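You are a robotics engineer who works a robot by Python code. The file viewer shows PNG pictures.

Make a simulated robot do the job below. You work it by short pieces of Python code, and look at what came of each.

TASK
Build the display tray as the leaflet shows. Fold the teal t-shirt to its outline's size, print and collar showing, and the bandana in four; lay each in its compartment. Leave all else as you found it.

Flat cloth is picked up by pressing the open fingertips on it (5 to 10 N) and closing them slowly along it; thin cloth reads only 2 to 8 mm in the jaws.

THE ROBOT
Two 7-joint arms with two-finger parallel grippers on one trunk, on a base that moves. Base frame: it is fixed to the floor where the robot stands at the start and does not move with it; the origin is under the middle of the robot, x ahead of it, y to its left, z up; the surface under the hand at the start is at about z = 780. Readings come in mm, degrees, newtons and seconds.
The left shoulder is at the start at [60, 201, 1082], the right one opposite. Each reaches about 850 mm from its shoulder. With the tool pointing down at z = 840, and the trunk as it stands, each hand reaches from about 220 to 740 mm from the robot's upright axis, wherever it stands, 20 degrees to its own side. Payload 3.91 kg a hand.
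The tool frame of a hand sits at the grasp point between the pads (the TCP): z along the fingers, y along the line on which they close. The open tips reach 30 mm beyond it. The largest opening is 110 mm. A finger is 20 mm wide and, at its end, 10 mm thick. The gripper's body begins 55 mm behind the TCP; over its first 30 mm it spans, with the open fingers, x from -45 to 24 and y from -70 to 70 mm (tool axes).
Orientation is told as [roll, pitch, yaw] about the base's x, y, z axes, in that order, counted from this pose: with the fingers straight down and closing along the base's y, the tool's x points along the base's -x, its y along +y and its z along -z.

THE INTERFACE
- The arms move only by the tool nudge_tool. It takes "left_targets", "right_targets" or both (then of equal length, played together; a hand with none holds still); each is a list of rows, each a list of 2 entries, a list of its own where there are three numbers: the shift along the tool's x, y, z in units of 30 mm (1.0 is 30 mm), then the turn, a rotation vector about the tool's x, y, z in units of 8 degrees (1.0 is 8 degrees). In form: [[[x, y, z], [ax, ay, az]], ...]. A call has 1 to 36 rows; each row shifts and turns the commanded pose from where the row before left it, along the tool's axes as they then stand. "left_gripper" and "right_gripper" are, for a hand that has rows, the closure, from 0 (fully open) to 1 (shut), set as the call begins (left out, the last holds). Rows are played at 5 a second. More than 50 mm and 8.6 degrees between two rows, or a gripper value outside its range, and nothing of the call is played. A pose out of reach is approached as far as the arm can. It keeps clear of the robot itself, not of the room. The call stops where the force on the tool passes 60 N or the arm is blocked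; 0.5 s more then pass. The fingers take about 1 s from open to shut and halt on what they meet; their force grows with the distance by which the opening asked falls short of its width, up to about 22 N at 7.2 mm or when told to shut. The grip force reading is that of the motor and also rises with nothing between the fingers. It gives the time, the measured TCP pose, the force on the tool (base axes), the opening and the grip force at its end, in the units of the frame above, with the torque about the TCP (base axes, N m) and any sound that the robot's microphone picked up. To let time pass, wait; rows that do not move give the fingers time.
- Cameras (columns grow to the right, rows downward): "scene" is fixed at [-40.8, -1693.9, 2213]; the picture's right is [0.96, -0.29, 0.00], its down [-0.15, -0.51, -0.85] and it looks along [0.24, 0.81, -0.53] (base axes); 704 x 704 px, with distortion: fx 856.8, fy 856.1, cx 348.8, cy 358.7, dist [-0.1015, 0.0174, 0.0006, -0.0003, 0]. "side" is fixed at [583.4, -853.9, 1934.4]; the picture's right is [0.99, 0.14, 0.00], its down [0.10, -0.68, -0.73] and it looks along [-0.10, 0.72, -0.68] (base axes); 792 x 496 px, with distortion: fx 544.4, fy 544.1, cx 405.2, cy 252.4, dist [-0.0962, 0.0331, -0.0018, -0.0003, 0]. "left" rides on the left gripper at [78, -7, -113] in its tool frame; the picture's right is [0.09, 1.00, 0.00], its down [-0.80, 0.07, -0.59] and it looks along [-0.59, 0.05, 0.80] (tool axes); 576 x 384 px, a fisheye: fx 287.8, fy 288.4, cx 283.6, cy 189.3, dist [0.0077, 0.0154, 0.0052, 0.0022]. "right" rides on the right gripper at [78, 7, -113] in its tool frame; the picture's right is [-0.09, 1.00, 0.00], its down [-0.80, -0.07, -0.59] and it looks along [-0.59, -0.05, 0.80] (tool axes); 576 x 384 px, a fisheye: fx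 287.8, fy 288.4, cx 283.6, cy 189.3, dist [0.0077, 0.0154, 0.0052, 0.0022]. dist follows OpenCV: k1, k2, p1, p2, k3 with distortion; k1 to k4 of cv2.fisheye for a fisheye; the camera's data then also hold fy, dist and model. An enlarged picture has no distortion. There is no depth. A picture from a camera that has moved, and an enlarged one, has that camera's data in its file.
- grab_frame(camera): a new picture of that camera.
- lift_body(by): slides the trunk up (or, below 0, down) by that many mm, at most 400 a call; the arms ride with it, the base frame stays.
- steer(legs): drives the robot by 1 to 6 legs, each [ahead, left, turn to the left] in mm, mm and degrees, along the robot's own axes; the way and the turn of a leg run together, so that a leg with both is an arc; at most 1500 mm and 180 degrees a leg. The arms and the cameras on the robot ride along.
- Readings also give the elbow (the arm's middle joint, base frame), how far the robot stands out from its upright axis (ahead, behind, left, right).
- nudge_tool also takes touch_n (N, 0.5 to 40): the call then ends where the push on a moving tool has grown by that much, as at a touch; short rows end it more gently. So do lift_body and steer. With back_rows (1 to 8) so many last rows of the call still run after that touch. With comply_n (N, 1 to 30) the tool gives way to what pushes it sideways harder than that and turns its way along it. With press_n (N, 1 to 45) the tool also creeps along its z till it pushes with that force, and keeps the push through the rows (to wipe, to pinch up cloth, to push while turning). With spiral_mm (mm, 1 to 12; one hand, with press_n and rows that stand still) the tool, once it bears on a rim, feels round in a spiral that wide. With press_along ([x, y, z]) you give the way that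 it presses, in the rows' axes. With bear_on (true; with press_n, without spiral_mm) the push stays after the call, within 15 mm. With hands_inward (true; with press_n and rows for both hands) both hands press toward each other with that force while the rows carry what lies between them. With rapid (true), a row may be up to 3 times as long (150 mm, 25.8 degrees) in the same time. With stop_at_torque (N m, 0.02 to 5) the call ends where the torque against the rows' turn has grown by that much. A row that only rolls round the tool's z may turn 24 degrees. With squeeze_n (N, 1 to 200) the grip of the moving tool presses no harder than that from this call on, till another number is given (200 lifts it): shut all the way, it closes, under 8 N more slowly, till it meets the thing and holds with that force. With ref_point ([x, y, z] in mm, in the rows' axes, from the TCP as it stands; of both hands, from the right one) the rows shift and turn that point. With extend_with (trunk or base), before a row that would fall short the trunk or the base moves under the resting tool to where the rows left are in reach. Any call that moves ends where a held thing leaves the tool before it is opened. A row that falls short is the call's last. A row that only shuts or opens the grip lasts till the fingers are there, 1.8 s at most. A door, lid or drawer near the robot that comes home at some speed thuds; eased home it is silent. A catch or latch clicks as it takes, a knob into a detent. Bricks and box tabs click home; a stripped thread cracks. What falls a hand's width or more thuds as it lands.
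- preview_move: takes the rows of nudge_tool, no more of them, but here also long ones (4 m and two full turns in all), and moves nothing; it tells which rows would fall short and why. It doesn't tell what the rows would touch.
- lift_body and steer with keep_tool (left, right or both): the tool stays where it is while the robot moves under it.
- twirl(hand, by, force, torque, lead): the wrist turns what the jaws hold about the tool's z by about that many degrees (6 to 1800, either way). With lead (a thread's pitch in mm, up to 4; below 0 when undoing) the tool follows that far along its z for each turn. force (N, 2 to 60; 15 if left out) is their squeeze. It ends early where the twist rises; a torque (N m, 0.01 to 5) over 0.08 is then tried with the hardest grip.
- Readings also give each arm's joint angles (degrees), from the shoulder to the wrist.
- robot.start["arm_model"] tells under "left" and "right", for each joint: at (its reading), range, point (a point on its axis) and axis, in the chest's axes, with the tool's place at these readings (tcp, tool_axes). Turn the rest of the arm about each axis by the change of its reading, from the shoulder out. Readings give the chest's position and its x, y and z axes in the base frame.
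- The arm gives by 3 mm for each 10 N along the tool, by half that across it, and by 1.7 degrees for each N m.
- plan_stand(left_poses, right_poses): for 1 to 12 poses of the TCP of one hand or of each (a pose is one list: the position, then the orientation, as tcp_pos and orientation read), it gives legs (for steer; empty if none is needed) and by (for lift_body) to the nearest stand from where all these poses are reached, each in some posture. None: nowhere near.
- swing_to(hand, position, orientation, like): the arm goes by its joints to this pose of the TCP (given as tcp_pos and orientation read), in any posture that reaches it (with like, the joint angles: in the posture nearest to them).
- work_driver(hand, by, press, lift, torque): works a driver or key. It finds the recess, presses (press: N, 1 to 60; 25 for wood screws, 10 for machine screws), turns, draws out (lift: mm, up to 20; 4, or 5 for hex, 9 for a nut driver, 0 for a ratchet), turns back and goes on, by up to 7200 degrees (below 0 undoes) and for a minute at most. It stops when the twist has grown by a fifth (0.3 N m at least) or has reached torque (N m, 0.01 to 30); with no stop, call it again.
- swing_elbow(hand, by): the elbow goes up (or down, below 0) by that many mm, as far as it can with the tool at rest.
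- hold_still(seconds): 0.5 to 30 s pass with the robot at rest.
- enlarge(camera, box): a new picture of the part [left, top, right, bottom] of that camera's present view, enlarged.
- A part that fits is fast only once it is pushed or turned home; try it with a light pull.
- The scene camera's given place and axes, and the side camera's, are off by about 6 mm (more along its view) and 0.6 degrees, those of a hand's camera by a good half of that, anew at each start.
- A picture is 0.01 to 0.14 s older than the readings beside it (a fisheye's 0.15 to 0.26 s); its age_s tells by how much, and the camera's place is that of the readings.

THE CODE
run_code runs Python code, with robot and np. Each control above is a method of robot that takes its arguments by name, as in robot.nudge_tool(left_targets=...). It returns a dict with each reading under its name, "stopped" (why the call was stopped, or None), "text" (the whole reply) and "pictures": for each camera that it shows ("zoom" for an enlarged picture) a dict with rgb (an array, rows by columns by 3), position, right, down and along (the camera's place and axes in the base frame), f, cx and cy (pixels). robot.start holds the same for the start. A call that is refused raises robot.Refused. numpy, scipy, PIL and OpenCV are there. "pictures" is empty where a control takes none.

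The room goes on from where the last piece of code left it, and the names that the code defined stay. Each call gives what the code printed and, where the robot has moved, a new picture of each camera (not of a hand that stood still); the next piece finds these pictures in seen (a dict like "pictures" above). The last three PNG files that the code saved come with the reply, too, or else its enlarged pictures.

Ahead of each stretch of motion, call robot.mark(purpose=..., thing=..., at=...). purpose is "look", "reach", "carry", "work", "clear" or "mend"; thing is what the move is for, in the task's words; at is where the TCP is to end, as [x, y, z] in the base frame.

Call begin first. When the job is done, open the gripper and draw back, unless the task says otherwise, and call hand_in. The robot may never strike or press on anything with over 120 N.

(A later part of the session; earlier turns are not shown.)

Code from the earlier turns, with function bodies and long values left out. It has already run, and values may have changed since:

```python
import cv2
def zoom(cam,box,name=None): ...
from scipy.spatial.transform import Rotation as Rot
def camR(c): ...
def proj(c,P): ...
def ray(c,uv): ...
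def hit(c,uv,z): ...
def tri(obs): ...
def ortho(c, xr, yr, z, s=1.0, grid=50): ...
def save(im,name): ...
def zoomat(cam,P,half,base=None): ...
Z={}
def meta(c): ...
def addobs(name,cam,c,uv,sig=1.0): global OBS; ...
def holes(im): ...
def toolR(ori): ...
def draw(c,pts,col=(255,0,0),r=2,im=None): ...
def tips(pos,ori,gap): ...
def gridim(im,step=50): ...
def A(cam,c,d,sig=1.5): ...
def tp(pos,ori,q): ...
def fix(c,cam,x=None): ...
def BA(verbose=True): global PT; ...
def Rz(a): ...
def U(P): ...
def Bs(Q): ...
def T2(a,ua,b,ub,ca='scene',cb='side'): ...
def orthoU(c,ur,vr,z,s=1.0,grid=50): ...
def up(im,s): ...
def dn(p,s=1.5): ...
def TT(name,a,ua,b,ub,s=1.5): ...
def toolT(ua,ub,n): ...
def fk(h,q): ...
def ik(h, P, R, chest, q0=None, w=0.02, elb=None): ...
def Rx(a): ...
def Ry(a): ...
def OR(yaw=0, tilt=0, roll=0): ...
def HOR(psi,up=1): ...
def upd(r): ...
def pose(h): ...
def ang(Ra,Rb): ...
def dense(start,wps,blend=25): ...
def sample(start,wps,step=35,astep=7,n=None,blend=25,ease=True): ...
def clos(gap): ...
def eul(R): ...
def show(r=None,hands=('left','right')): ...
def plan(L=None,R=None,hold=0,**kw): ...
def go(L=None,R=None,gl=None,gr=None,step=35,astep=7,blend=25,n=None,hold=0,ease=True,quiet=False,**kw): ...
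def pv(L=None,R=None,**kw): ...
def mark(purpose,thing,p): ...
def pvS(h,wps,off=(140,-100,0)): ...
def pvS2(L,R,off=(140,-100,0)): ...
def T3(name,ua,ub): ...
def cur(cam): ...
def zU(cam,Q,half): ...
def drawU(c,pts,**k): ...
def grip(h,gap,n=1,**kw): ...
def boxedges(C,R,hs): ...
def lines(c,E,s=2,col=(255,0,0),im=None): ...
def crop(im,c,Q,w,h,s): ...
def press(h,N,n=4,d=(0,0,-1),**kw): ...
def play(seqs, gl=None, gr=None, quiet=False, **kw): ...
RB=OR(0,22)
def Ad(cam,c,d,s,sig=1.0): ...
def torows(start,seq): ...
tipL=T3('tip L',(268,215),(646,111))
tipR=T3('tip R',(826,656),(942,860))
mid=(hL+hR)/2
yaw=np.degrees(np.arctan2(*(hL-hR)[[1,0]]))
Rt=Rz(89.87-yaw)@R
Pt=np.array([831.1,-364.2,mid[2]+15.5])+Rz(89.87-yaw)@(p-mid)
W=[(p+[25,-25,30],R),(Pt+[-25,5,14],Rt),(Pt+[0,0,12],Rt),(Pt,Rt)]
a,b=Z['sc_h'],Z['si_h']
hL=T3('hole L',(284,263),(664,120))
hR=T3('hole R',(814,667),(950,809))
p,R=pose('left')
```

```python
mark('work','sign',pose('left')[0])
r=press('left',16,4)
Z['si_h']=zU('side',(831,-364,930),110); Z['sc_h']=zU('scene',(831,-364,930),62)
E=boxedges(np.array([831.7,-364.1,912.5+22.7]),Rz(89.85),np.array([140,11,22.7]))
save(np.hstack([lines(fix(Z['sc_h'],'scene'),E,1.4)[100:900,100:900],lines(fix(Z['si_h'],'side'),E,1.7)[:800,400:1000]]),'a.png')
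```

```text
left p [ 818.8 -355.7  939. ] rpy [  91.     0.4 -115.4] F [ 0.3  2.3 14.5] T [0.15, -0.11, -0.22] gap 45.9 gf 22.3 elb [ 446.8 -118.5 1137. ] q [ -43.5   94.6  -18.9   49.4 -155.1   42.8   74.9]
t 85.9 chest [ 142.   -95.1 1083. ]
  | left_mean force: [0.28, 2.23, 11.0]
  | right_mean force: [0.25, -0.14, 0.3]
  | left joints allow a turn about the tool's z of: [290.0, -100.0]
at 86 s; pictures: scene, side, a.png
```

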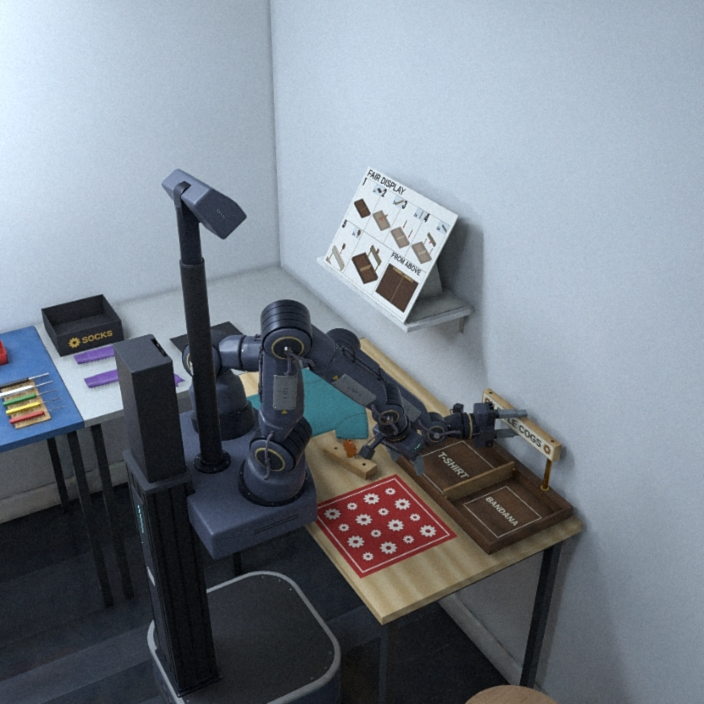

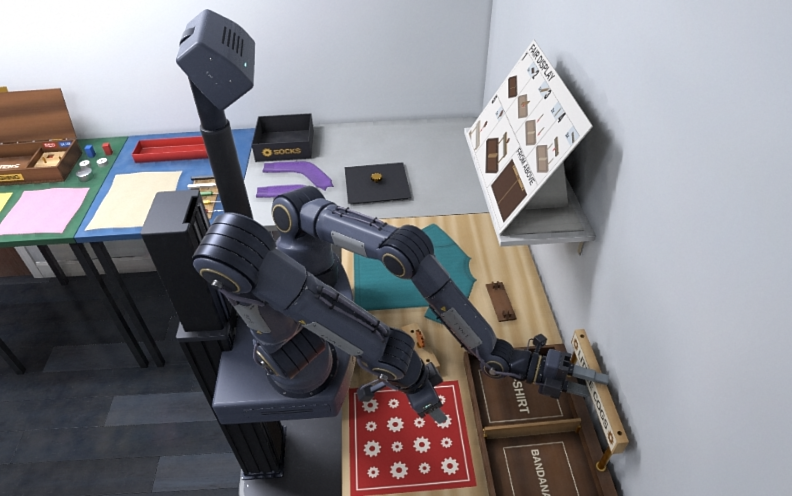

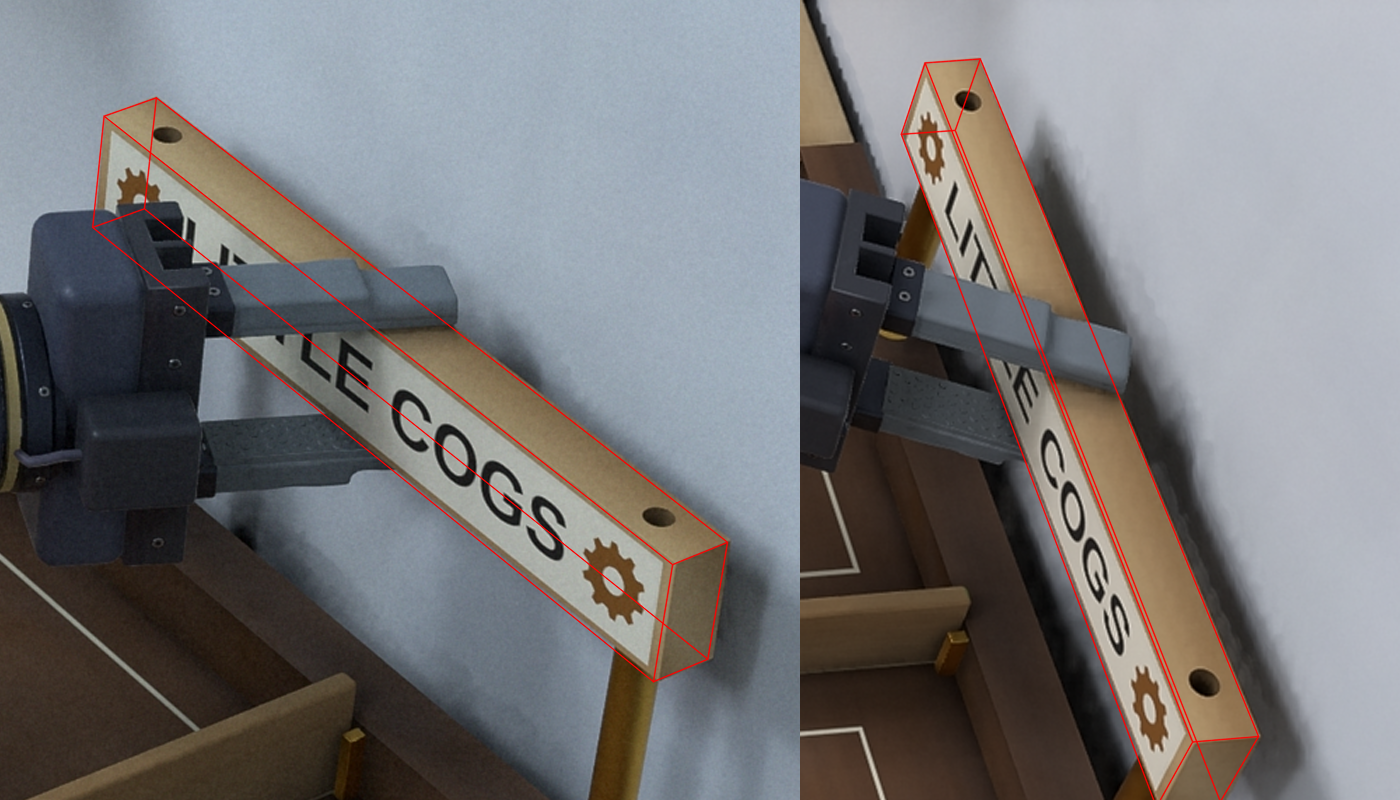

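```python
p,R=pose('left'); p1=p+[0,0,5]
Rdn=OR(0,0); Rmid=R@Rot.from_rotvec(0.5*Rot.from_matrix(R.T@Rdn).as_rotvec()).as_matrix()
end=(np.array([490,150,960.]),Rdn)
seq=[(p1,R)]*3+sample((p1,R),[(p1-70*R[:,2],R),((640,-215,955),R),((545,-40,975),Rmid),end],blend=20,step=40)
print(len(seq),robot.preview_move(left_targets=torows((p,R),seq))['text'])
for p_,R_ in seq[::2]: print(p_,'cam',p_+R_@[85,-7,-120],'wrist',p_-205*R_[:,2])
```

```text
30 every row is in reach
[ 818.8 -355.7  944. ] cam [ 747.  -227.4  935.5] wrist [ 633.6 -267.8  940.4]
[ 818.8 -355.7  944. ] cam [ 747.  -227.4  935.5] wrist [ 633.6 -267.8  940.4]
[ 762.8 -328.4  943.1] cam [ 691.  -200.1  934.6] wrist [ 577.6 -240.4  939.5]
[ 704.7 -277.   948.2] cam [ 632.9 -148.7  939.7] wrist [ 519.5 -189.   944.6]
[ 648.7 -223.1  954.1] cam [576.6 -95.  945.6] wrist [ 463.4 -135.6  950.8]
[ 622.1 -182.   958.8] cam [531.5 -66.2 950.8] wrist [ 427.2 -120.8  976. ]
[ 603.1 -146.9  962.8] cam [495.1 -46.9 959.5] wrist [ 405.5 -112.8 1005.7]
[ 584.  -111.9  966.8] cam [462.3 -29.4 972.3] wrist [ 392.  -102.  1037.8]
[565.  -76.9 970.8] cam [433.8 -12.5 988.7] wrist [ 386.2  -86.9 1070.5]
[546.4 -41.7 974.4] cam [ 410.7    4.8 1007.5] wrist [ 387.9  -66.3 1102. ]
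[534.6  -4.  972.2] cam [ 399.5   25.9 1022.5] wrist [ 402.2  -37.  1125.1]
[523.6  34.  969.2] cam [ 394.2   49.5 1037.7] wrist [ 421.7   -0.7 1143.6]
[512.6  72.  966.2] cam [ 393.7   76.2 1053. ] wrist [ 444.    42.3 1157. ]
[501.6 110.1 963.2] cam [ 397.5  106.6 1067.2] wrist [ 467.    91.8 1164.4]
[491.9 143.3 960.5] cam [ 403.5  136.6 1078.1] wrist [ 486.3  139.9 1165.4]
at 86 s; pictures: scene, side
```

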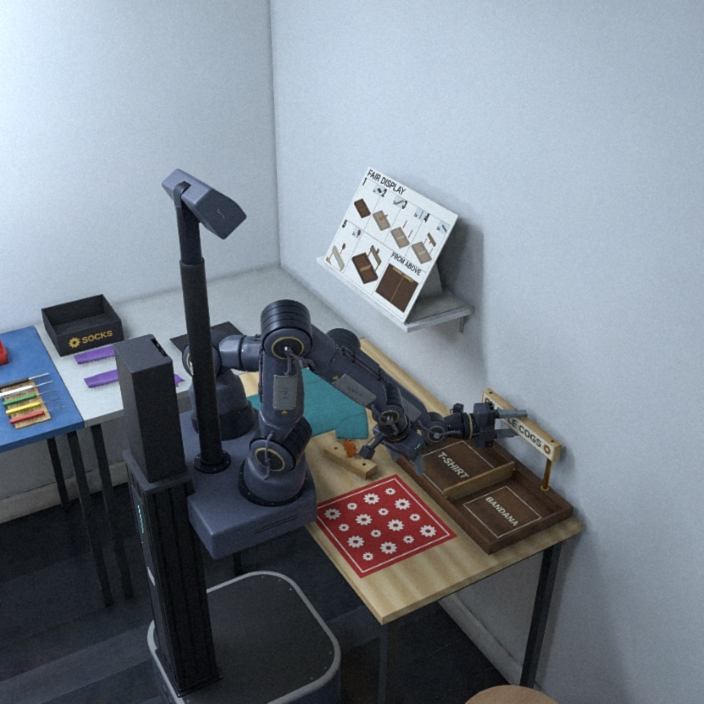

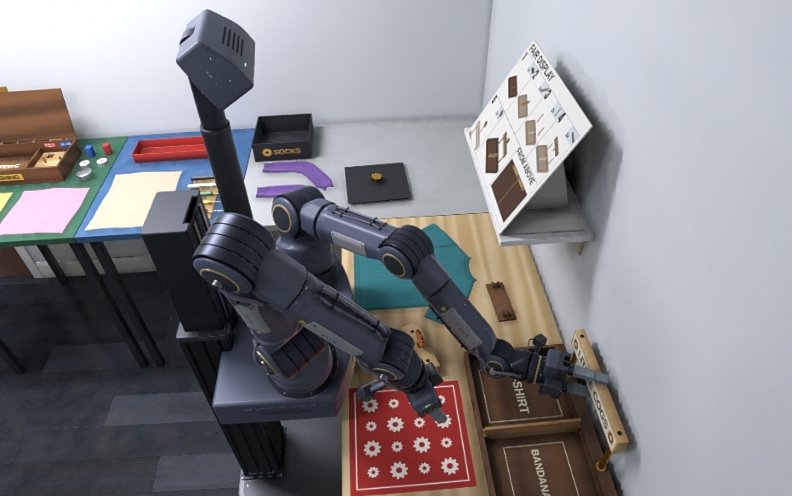

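```python
RG=OR(17.4,22); PG=np.array([480.3,-119.9,842.])
sR=sample(pose('right'),[((445,-150,935),RG),(PG-70*RG[:,2],RG)],blend=20)
sR=[pose('right')]*(len(seq)+2-len(sR))+sR
sL=seq+[seq[-1]]*2
print(robot.preview_move(left_targets=torows(pose('left'),sL),right_targets=torows(pose('right'),sR))['text'])
mark('clear','sign',sL[11][0])
r=play({'left':sL[:8]},gl=75)
mark('reach','gear topper',PG)
r=play({'left':sL[8:],'right':sR[8:]},gl=30)
Z['r10']=zoom('right',[190,20,390,220]); Z['sc_g']=zU('scene',(480,-120,830),40); Z['si_g']=zU('side',(480,-120,830),66)
save(up(Z['r10']['rgb'],1.5),'a.png')
```

```text
every row is in reach
left p [ 677.  -248.9  942.7] rpy [  90.     0.2 -115.7] F [ 2.   1.1 -0.4] T [-0.02, -0.04, -0.24] gap 75.0 gf 0.0 elb [ 397.3 -119.4 1238. ] q [ -53.7   78.4  -21.5  100.1 -159.5   71.2   90.8]
t 88.7 chest [ 143.2  -95.5 1083.1]
  | left joints allow a turn about the tool's z of: [90.0, -90.0]
left p [490.8 151.3 958.2] rpy [-0.1  0.   0.1] F [0.4 0.1 0.2] T [0.0, 0.05, 0.0] gap 30.2 gf 0.1 elb [ 286.3  213.1 1393. ] q [ -4.7  14.7  -8.1 124.7 -26.9  42.7  17.1]
right p [ 455.8 -128.5  906.3] rpy [  0.1 -22.   17.3] F [0.  0.  0.3] T [-0.01, 0.01, 0.01] gap 64.1 gf 0.1 elb [ 443.9 -375.5 1306. ] q [  -0.1   45.6   42.4  138.9 -100.6   51.   107.4]
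t 94.6 chest [ 143.4  -93.8 1083.3]
  | left joints allow a turn about the tool's z of: [200.0, -240.0]
  | right joints allow a turn about the tool's z of: [70.0, -280.0]
at 95 s; pictures: scene, right, left, side, a.png
```

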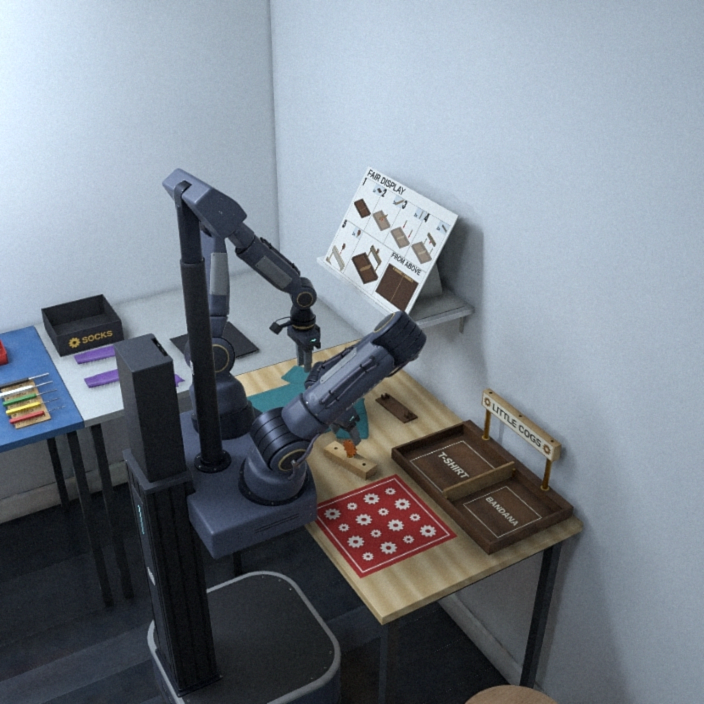

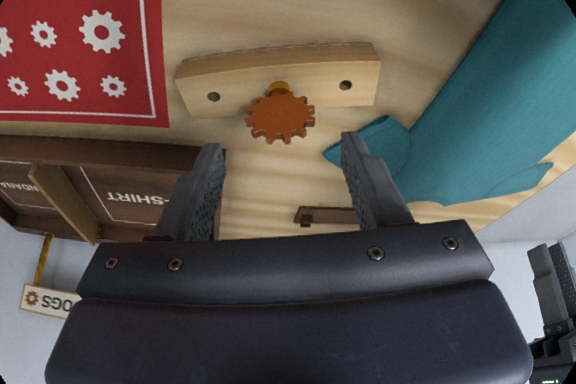

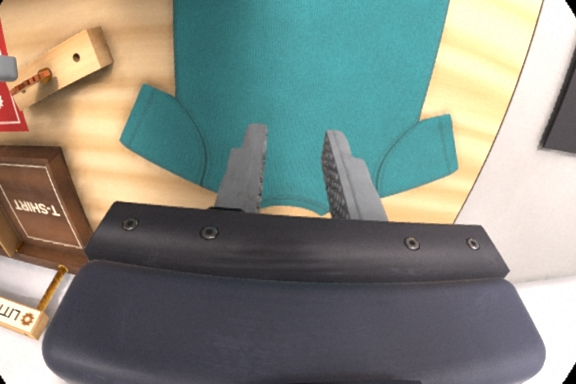

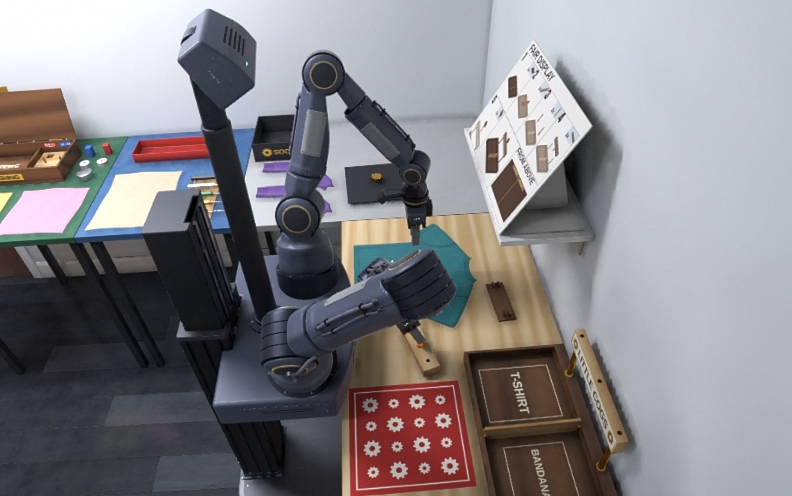

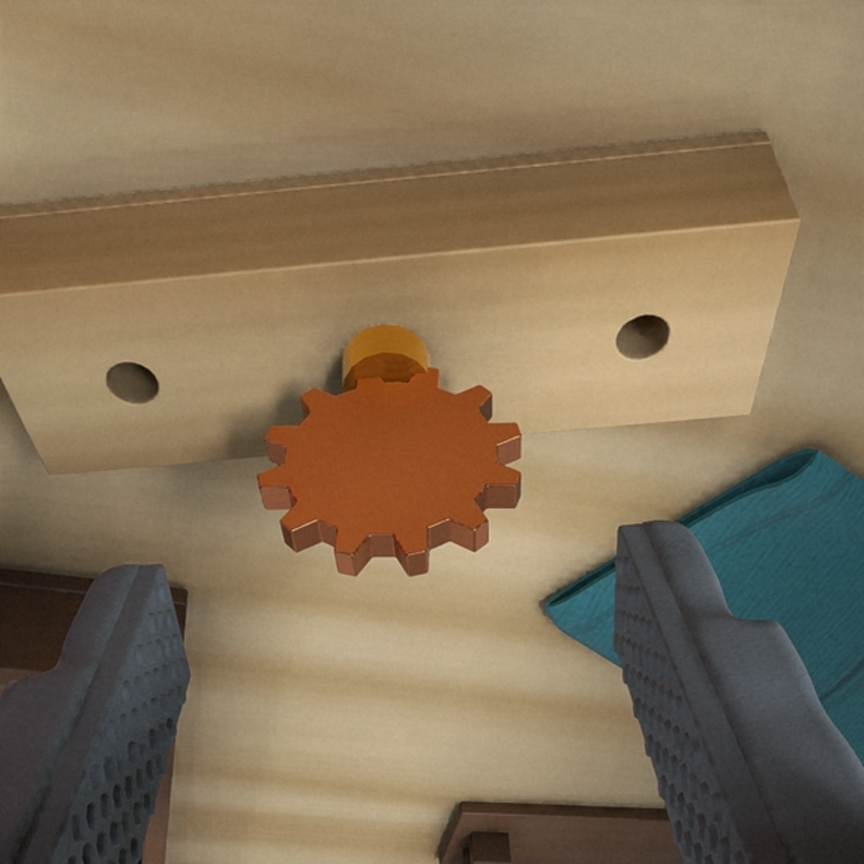

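```python
c=fix(Z['r10'],'right')
h1=U(hit(c,dn((132,383)),804.3)); h2=U(hit(c,dn((643,336)),804.3)); gm=(h1+h2)/2; gy=np.degrees(np.arctan2(*(h2-h1)[[1,0]]))-90
print(h1,h2,gm,gy,np.linalg.norm(h2-h1))
n=np.array([np.cos(np.radians(gy)),np.sin(np.radians(gy)),0]); t=np.array([-n[1],n[0],0])
for uv in[(258,478),(266,434),(521,430),(521,474),(344,556),(418,553),(303,393),(487,387),(430,369)]:
    d=U(ray(c,dn(uv))); o=U(c['position']); P=o+d*((gm-3*n-o)@n)/(d@n); print(uv,round((P-gm)@t,1),round(P[2],1))
```

```text
[ 496.4 -169.7  804.3] [466.5 -73.  804.3] [ 481.5 -121.4  804.3] 17.207716942764236 101.2524884692989
(258, 478) -23.6 836.9
(266, 434) -22.4 825.7
(521, 430) 24.2 830.6
(521, 474) 23.2 841.5
(344, 556) -8.2 857.0
(418, 553) 4.3 857.7
(303, 393) -15.6 815.4
(487, 387) 19.1 818.4
(430, 369) 8.7 811.9
at 95 s; pictures: none, as the robot has not moved
```

```python
PG=np.array([480.3,-121.5,843.]); RG=OR(17.3,22)
mark('reach','gear topper',PG)
r=go(R=[(PG,RG)],step=22)
r=grip('right',0)
PgG,RgG=pose('right')
mark('carry','gear topper',(831.7,-364.2,996))
r=go(R=[(PgG+[0,0,32],RgG)],step=10,touch_n=10)
Z['r11']=zoom('right',[200,40,370,210]); Z['sc_g']=zU('scene',(480,-120,850),40)
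Z['si_h']=zU('side',(831,-364,950),110); Z['sc_h']=zU('scene',(831,-364,950),62)
save(np.hstack([cv2.resize(Z['r11']['rgb'],(704,704)),Z['sc_g']['rgb']]),'a.png')
save(up(Z['sc_h']['rgb'],1.5),'b.png'); save(up(Z['si_h']['rgb'],2),'c.png')
```

```text
right p [ 480.1 -121.6  843.5] rpy [  0.1 -22.   17.3] F [ 0.1 -0.2  0.5] T [0.01, 0.03, 0.02] gap 64.1 gf 0.1 elb [ 492.3 -356.9 1246. ] q [   0.7   59.    33.9  133.6 -116.7   52.7  113.3]
t 95.9 chest [ 143.6  -93.7 1083.3]
  | right joints allow a turn about the tool's z of: [100.0, -350.0]
right p [ 479.9 -121.5  843.8] rpy [ -0.3 -22.2  17.4] F [ 1.4 -0.3  2.3] T [0.01, -0.0, 0.03] gap 47.0 gf 21.8 elb [ 492.8 -354.9 1246. ] q [   0.3   59.1   33.8  133.7 -116.9   53.3  113.7]
t 97.1 chest [ 143.5  -93.7 1083.3]
  | left_mean force: [0.46, 0.06, 0.25]
  | right_mean force: [0.71, -0.1, 1.55]
  | right joints allow a turn about the tool's z of: [100.0, -350.0]
right p [ 480.1 -120.9  875.9] rpy [ -0.3 -22.2  17.4] F [ 0.   0.  -0.8] T [0.0, 0.01, 0.0] gap 47.0 gf 22.4 elb [ 471.3 -363.3 1277. ] q [  -0.3   52.5   37.3  134.4 -108.    51.3  108.6]
t 99.0 chest [ 143.5  -93.7 1083.3]
  | right joints allow a turn about the tool's z of: [70.0, -350.0]
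at 99 s; pictures: scene, right, side, a.png, b.png, c.png
```

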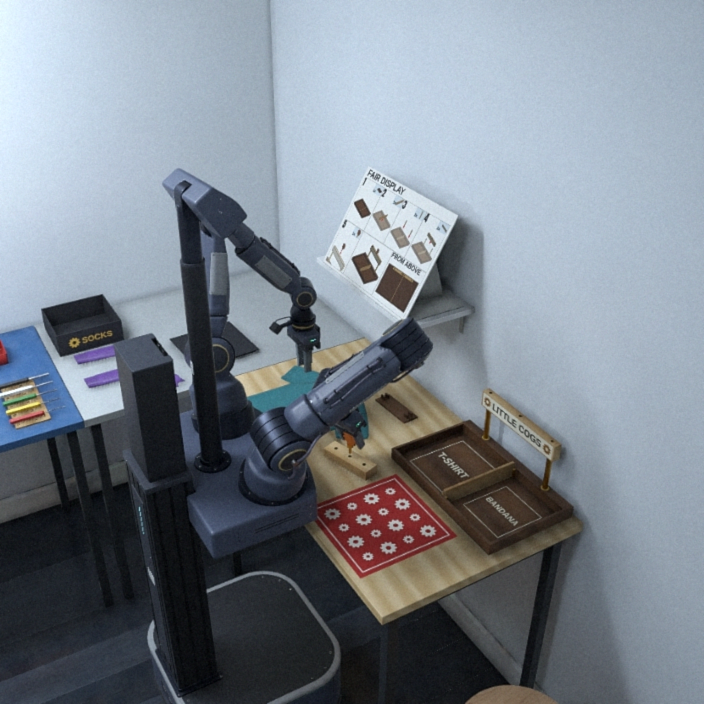

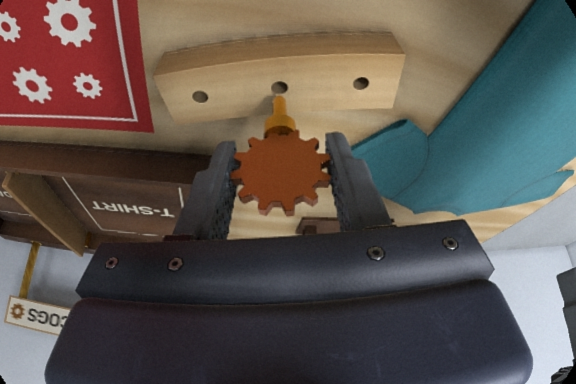

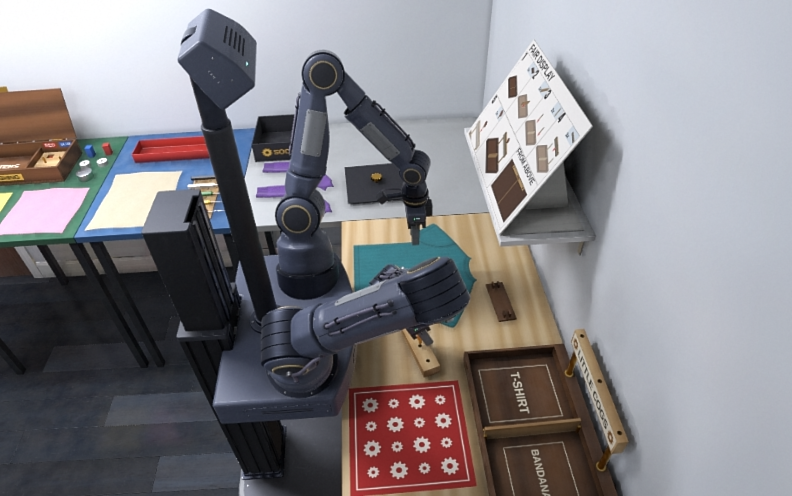

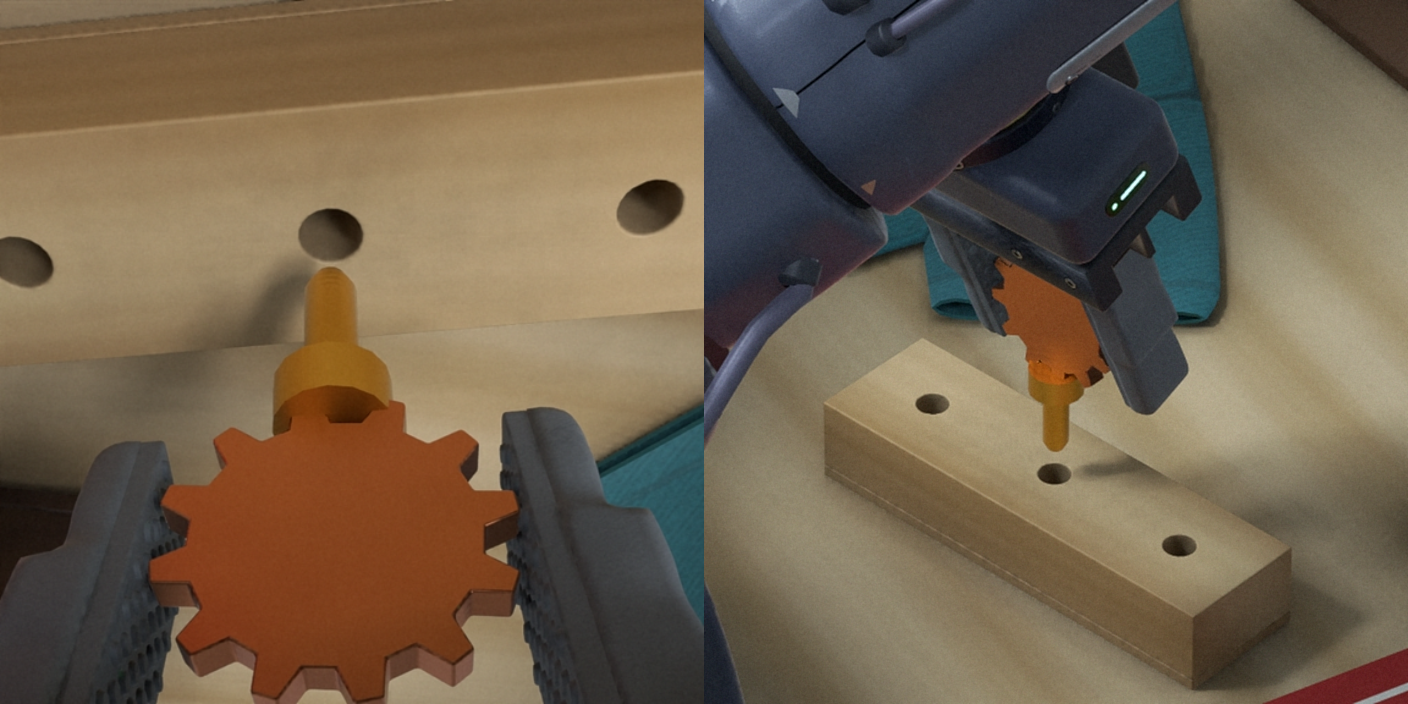

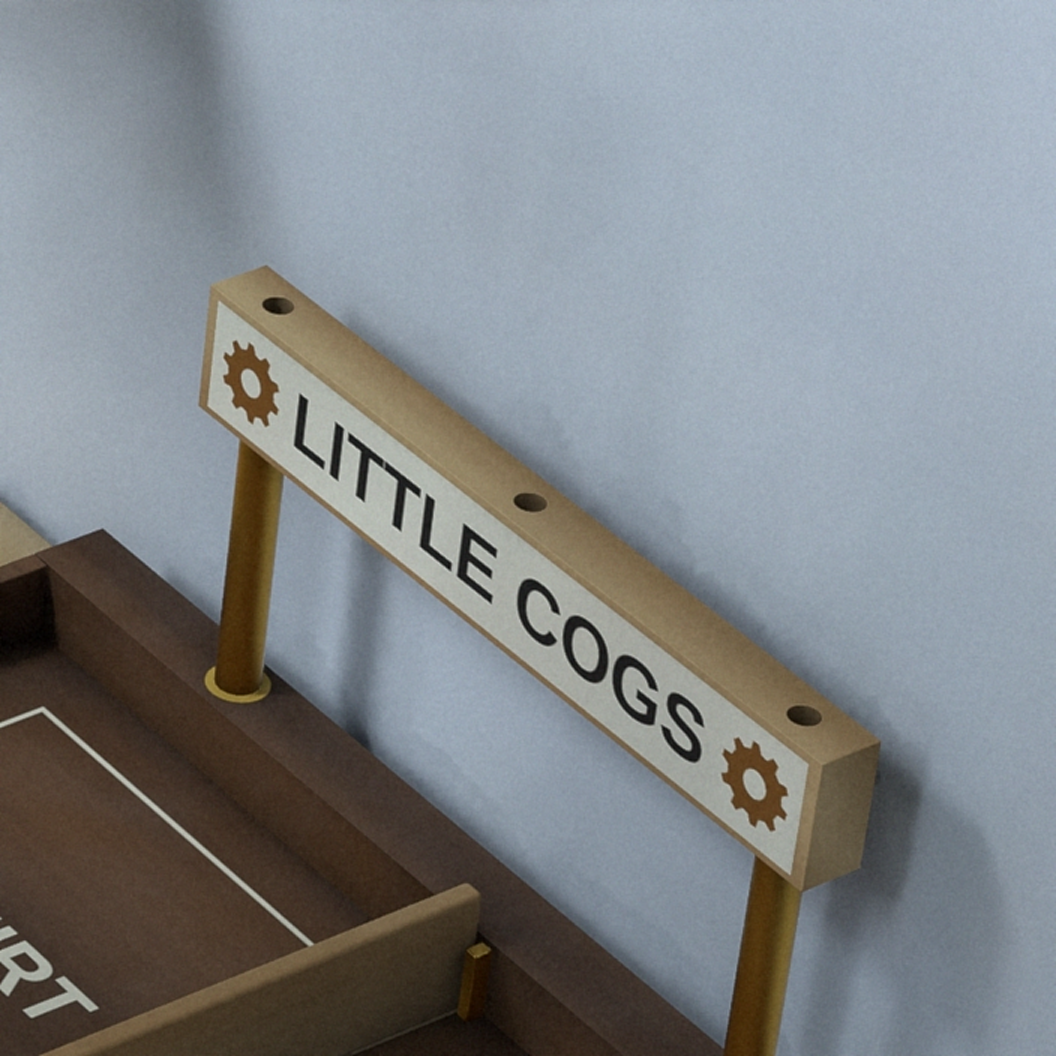

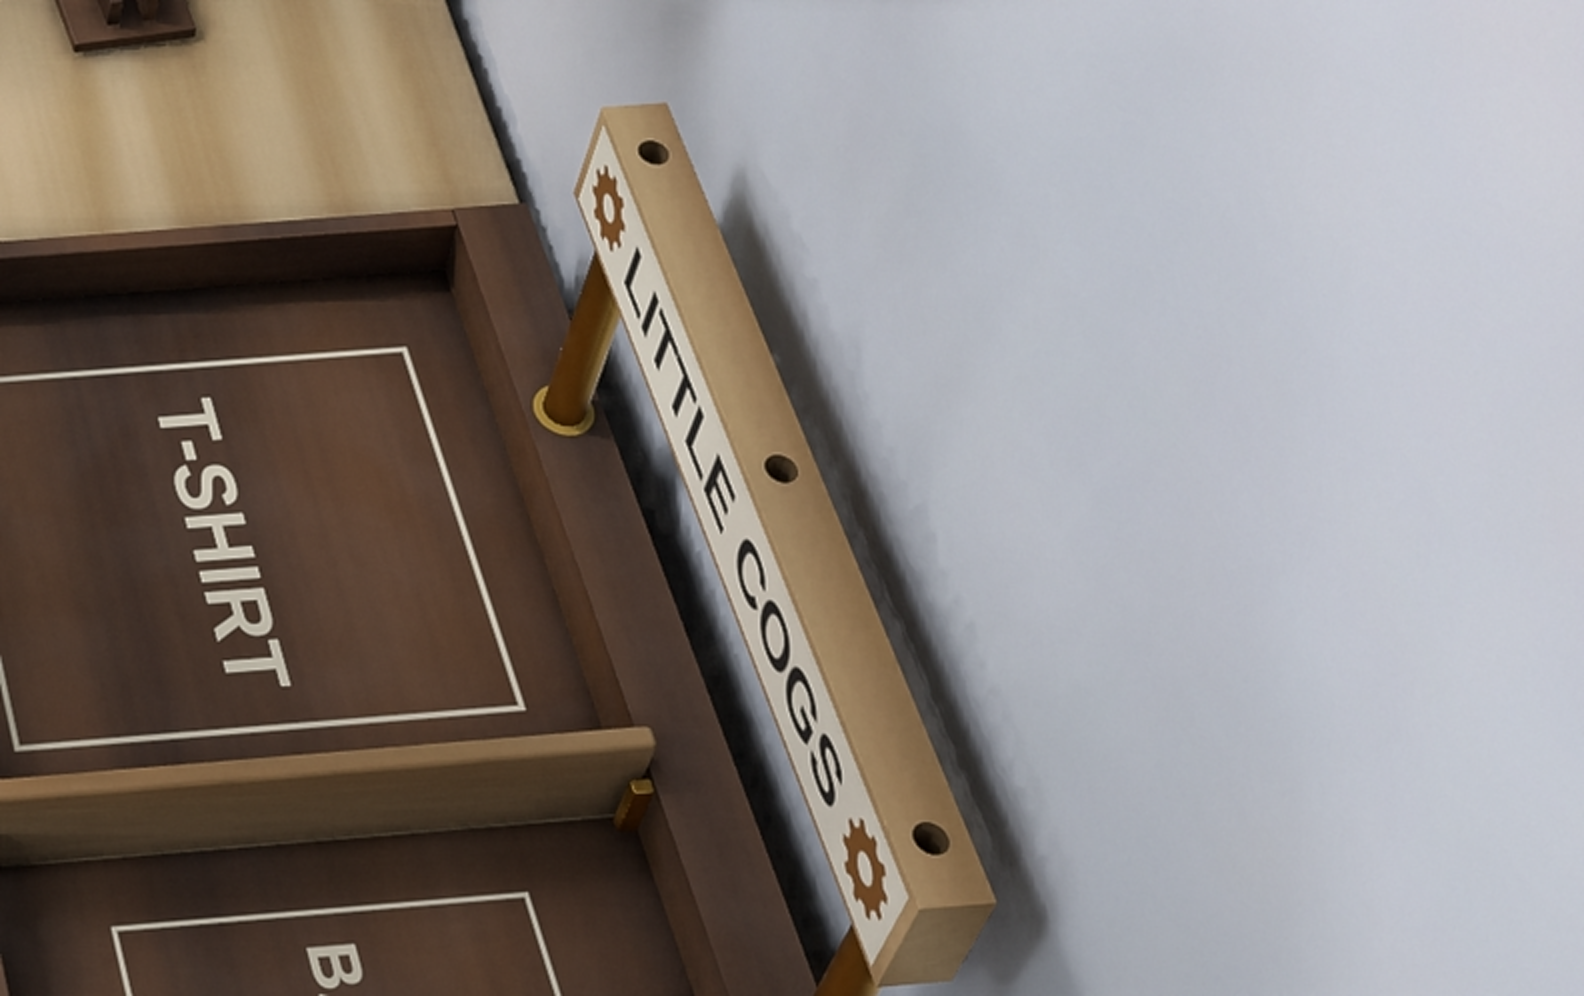

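```python
a,b=Z['sc_h'],Z['si_h']
hM=T3('hole M',(530,502),(781,468)); T3('hole L',(278,306),(653,152)); T3('hole R',(804,715),(930,838))
Pt=np.array([hM[0],hM[1],hM[2]+39.5+28])
W=[((510,-150,925),RG),((700,-330,1040),RB),(Pt+[-15,0,18],RB),(Pt+[0,0,14],RB),(Pt,RB)]
pv(R=W)
r=go(R=W,hold=1,blend=15)
Z['r6']=zoom('right',[230,50,330,150])
Z['sc_p']=zU('scene',hM+[0,0,20],50); Z['si_p']=zU('side',hM+[0,0,20],66)
save(Z['r6']['rgb'],'a.png')
save(up(Z['sc_p']['rgb'],1.5),'b.png'); save(up(Z['si_p']['rgb'],2),'c.png')
```

```text
hole M [ 831.8 -363.9  958.6] [0.2 0.2]
hole L [ 832.  -243.4  958.2] [0.2 0.2]
hole R [ 831.1 -484.8  959.4] [0.2 0.2]
16 rows: every row is in reach
right p [ 833.5 -364.  1024. ] rpy [  0.  -21.9   0.1] F [ 0.1 -0.  -0.6] T [0.01, 0.03, 0.01] gap 47.0 gf 21.9 elb [ 456.5 -454.3 1239. ] q [ 20.9  53.4  42.6  56.8 -59.9  64.7  18.6]
t 102.7 chest [ 144.1  -94.3 1083.1]
  | right joints allow a turn about the tool's z of: [160.0, -190.0]
at 103 s; pictures: scene, right, side, a.png, b.png, c.png
```

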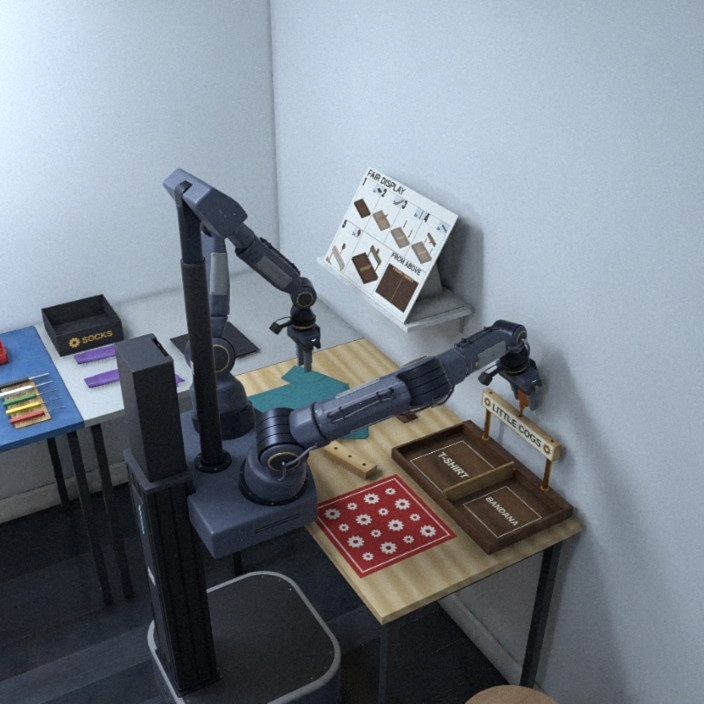

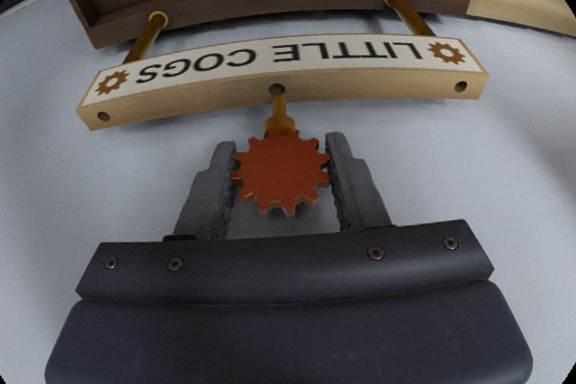

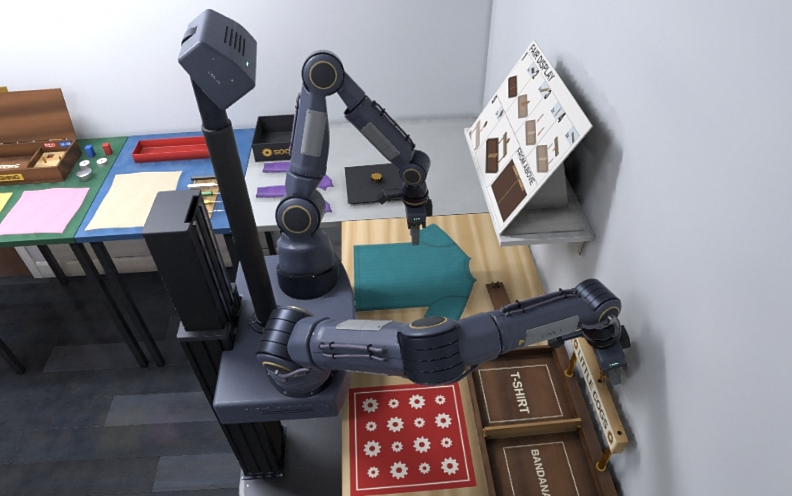

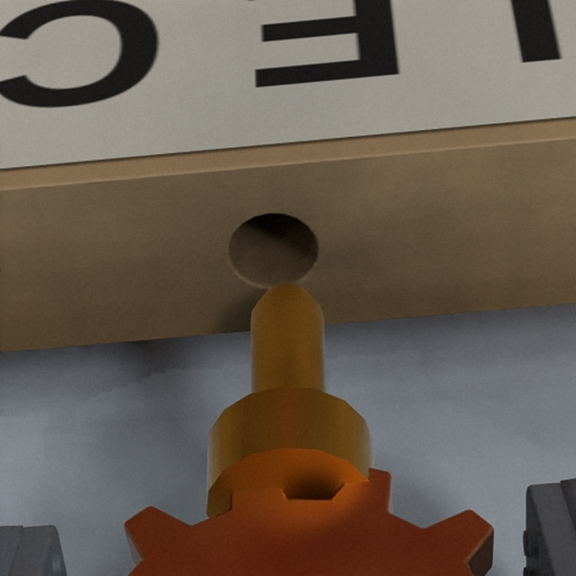

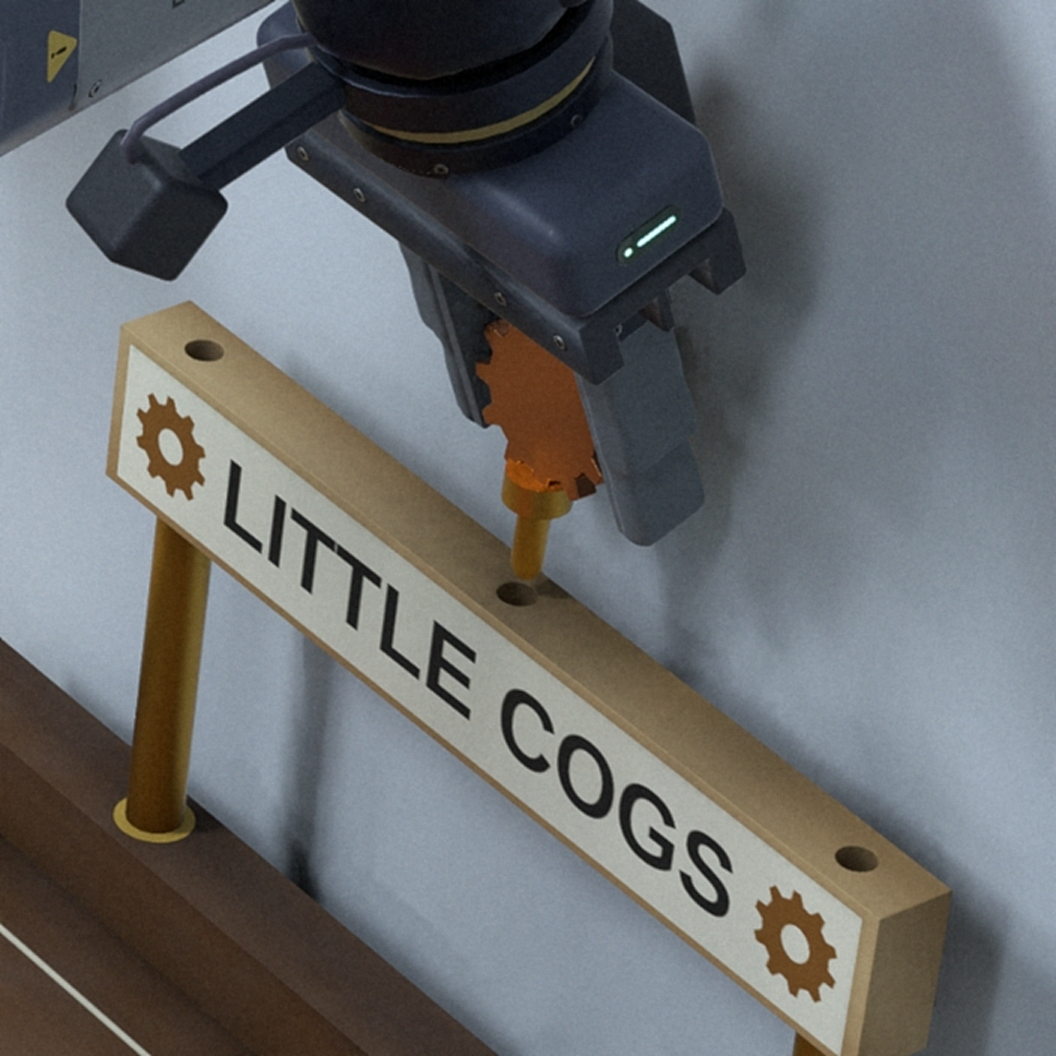

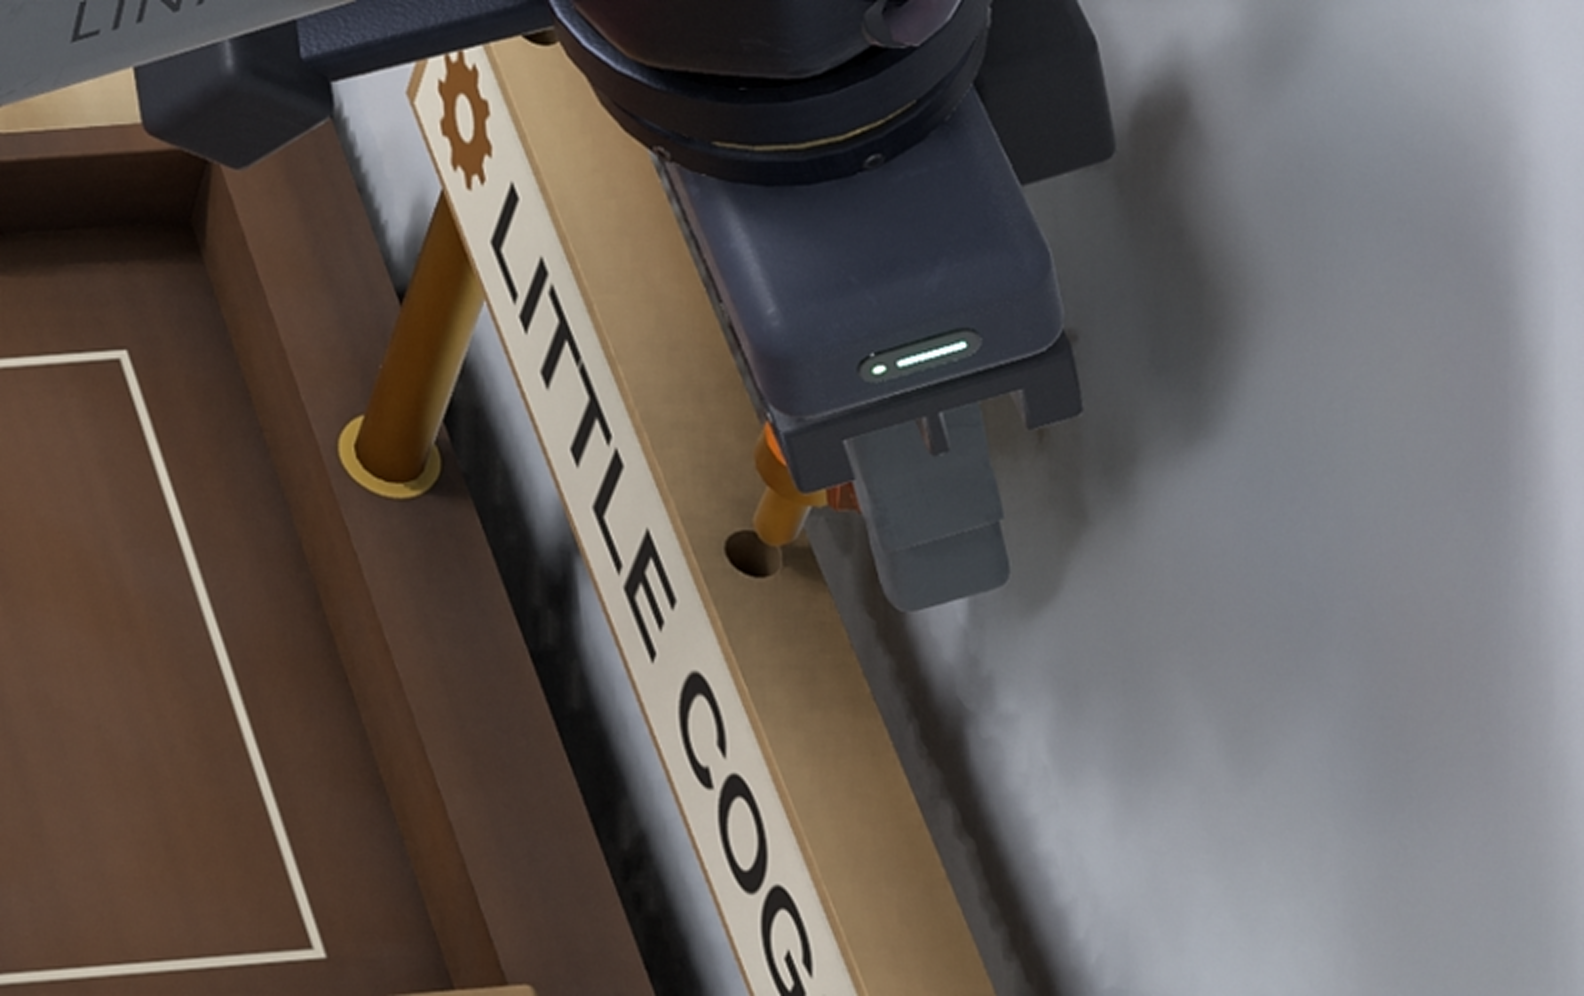

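```python
P1,res=tri([(fix(Z['r6'],'right'),(287.5,303)),(fix(Z['sc_p'],'scene'),dn((526,572))),(fix(Z['si_p'],'side'),dn((773,533),2))]); print('tip',U(P1),res)
P2,res=tri([(fix(Z['r6'],'right'),(274,251)),(fix(Z['sc_p'],'scene'),dn((517,594))),(fix(Z['si_p'],'side'),dn((753,554),2))]); print('hole',U(P2),res)
d=U(P2-P1); print(d)
p,R=pose('right')
assert np.abs(d[:2]).max()<5
r=go(R=[(p+[d[0],d[1],-2],R),(p+[d[0],d[1],-31],R)],step=3.5,blend=0,ease=False,touch_n=7)
Z['sc_p']=zU('scene',hM+[0,0,10],40); Z['r7']=zoom('right',[230,70,330,170])
save(np.hstack([Z['sc_p']['rgb'],cv2.resize(Z['r7']['rgb'],(704,704))]),'a.png')
```

```text
tip [ 834.4 -363.5  963.8] [0.  0.1 0.1]
hole [ 831.4 -364.5  958.9] [0.2 0.1 0.1]
[-3.  -1.  -4.9]
STOPPED: stopped in row 10 (right hand): the force on the tool changed by as much as was asked; the commanded pose now lies on the row's line, as far along as the tool got
right p [ 830.4 -364.9  997.7] rpy [ -0.1 -22.1   0.1] F [-0.3 -0.   0.5] T [0.01, -0.02, 0.01] gap 47.0 gf 21.7 elb [ 456.6 -458.5 1234. ] q [ 22.1  54.2  41.1  60.1 -60.6  60.8  20.3]
t 105.6 chest [ 144.   -94.3 1083. ]
  | right joints allow a turn about the tool's z of: [160.0, -190.0]
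at 106 s; pictures: scene, right, side, a.png
```

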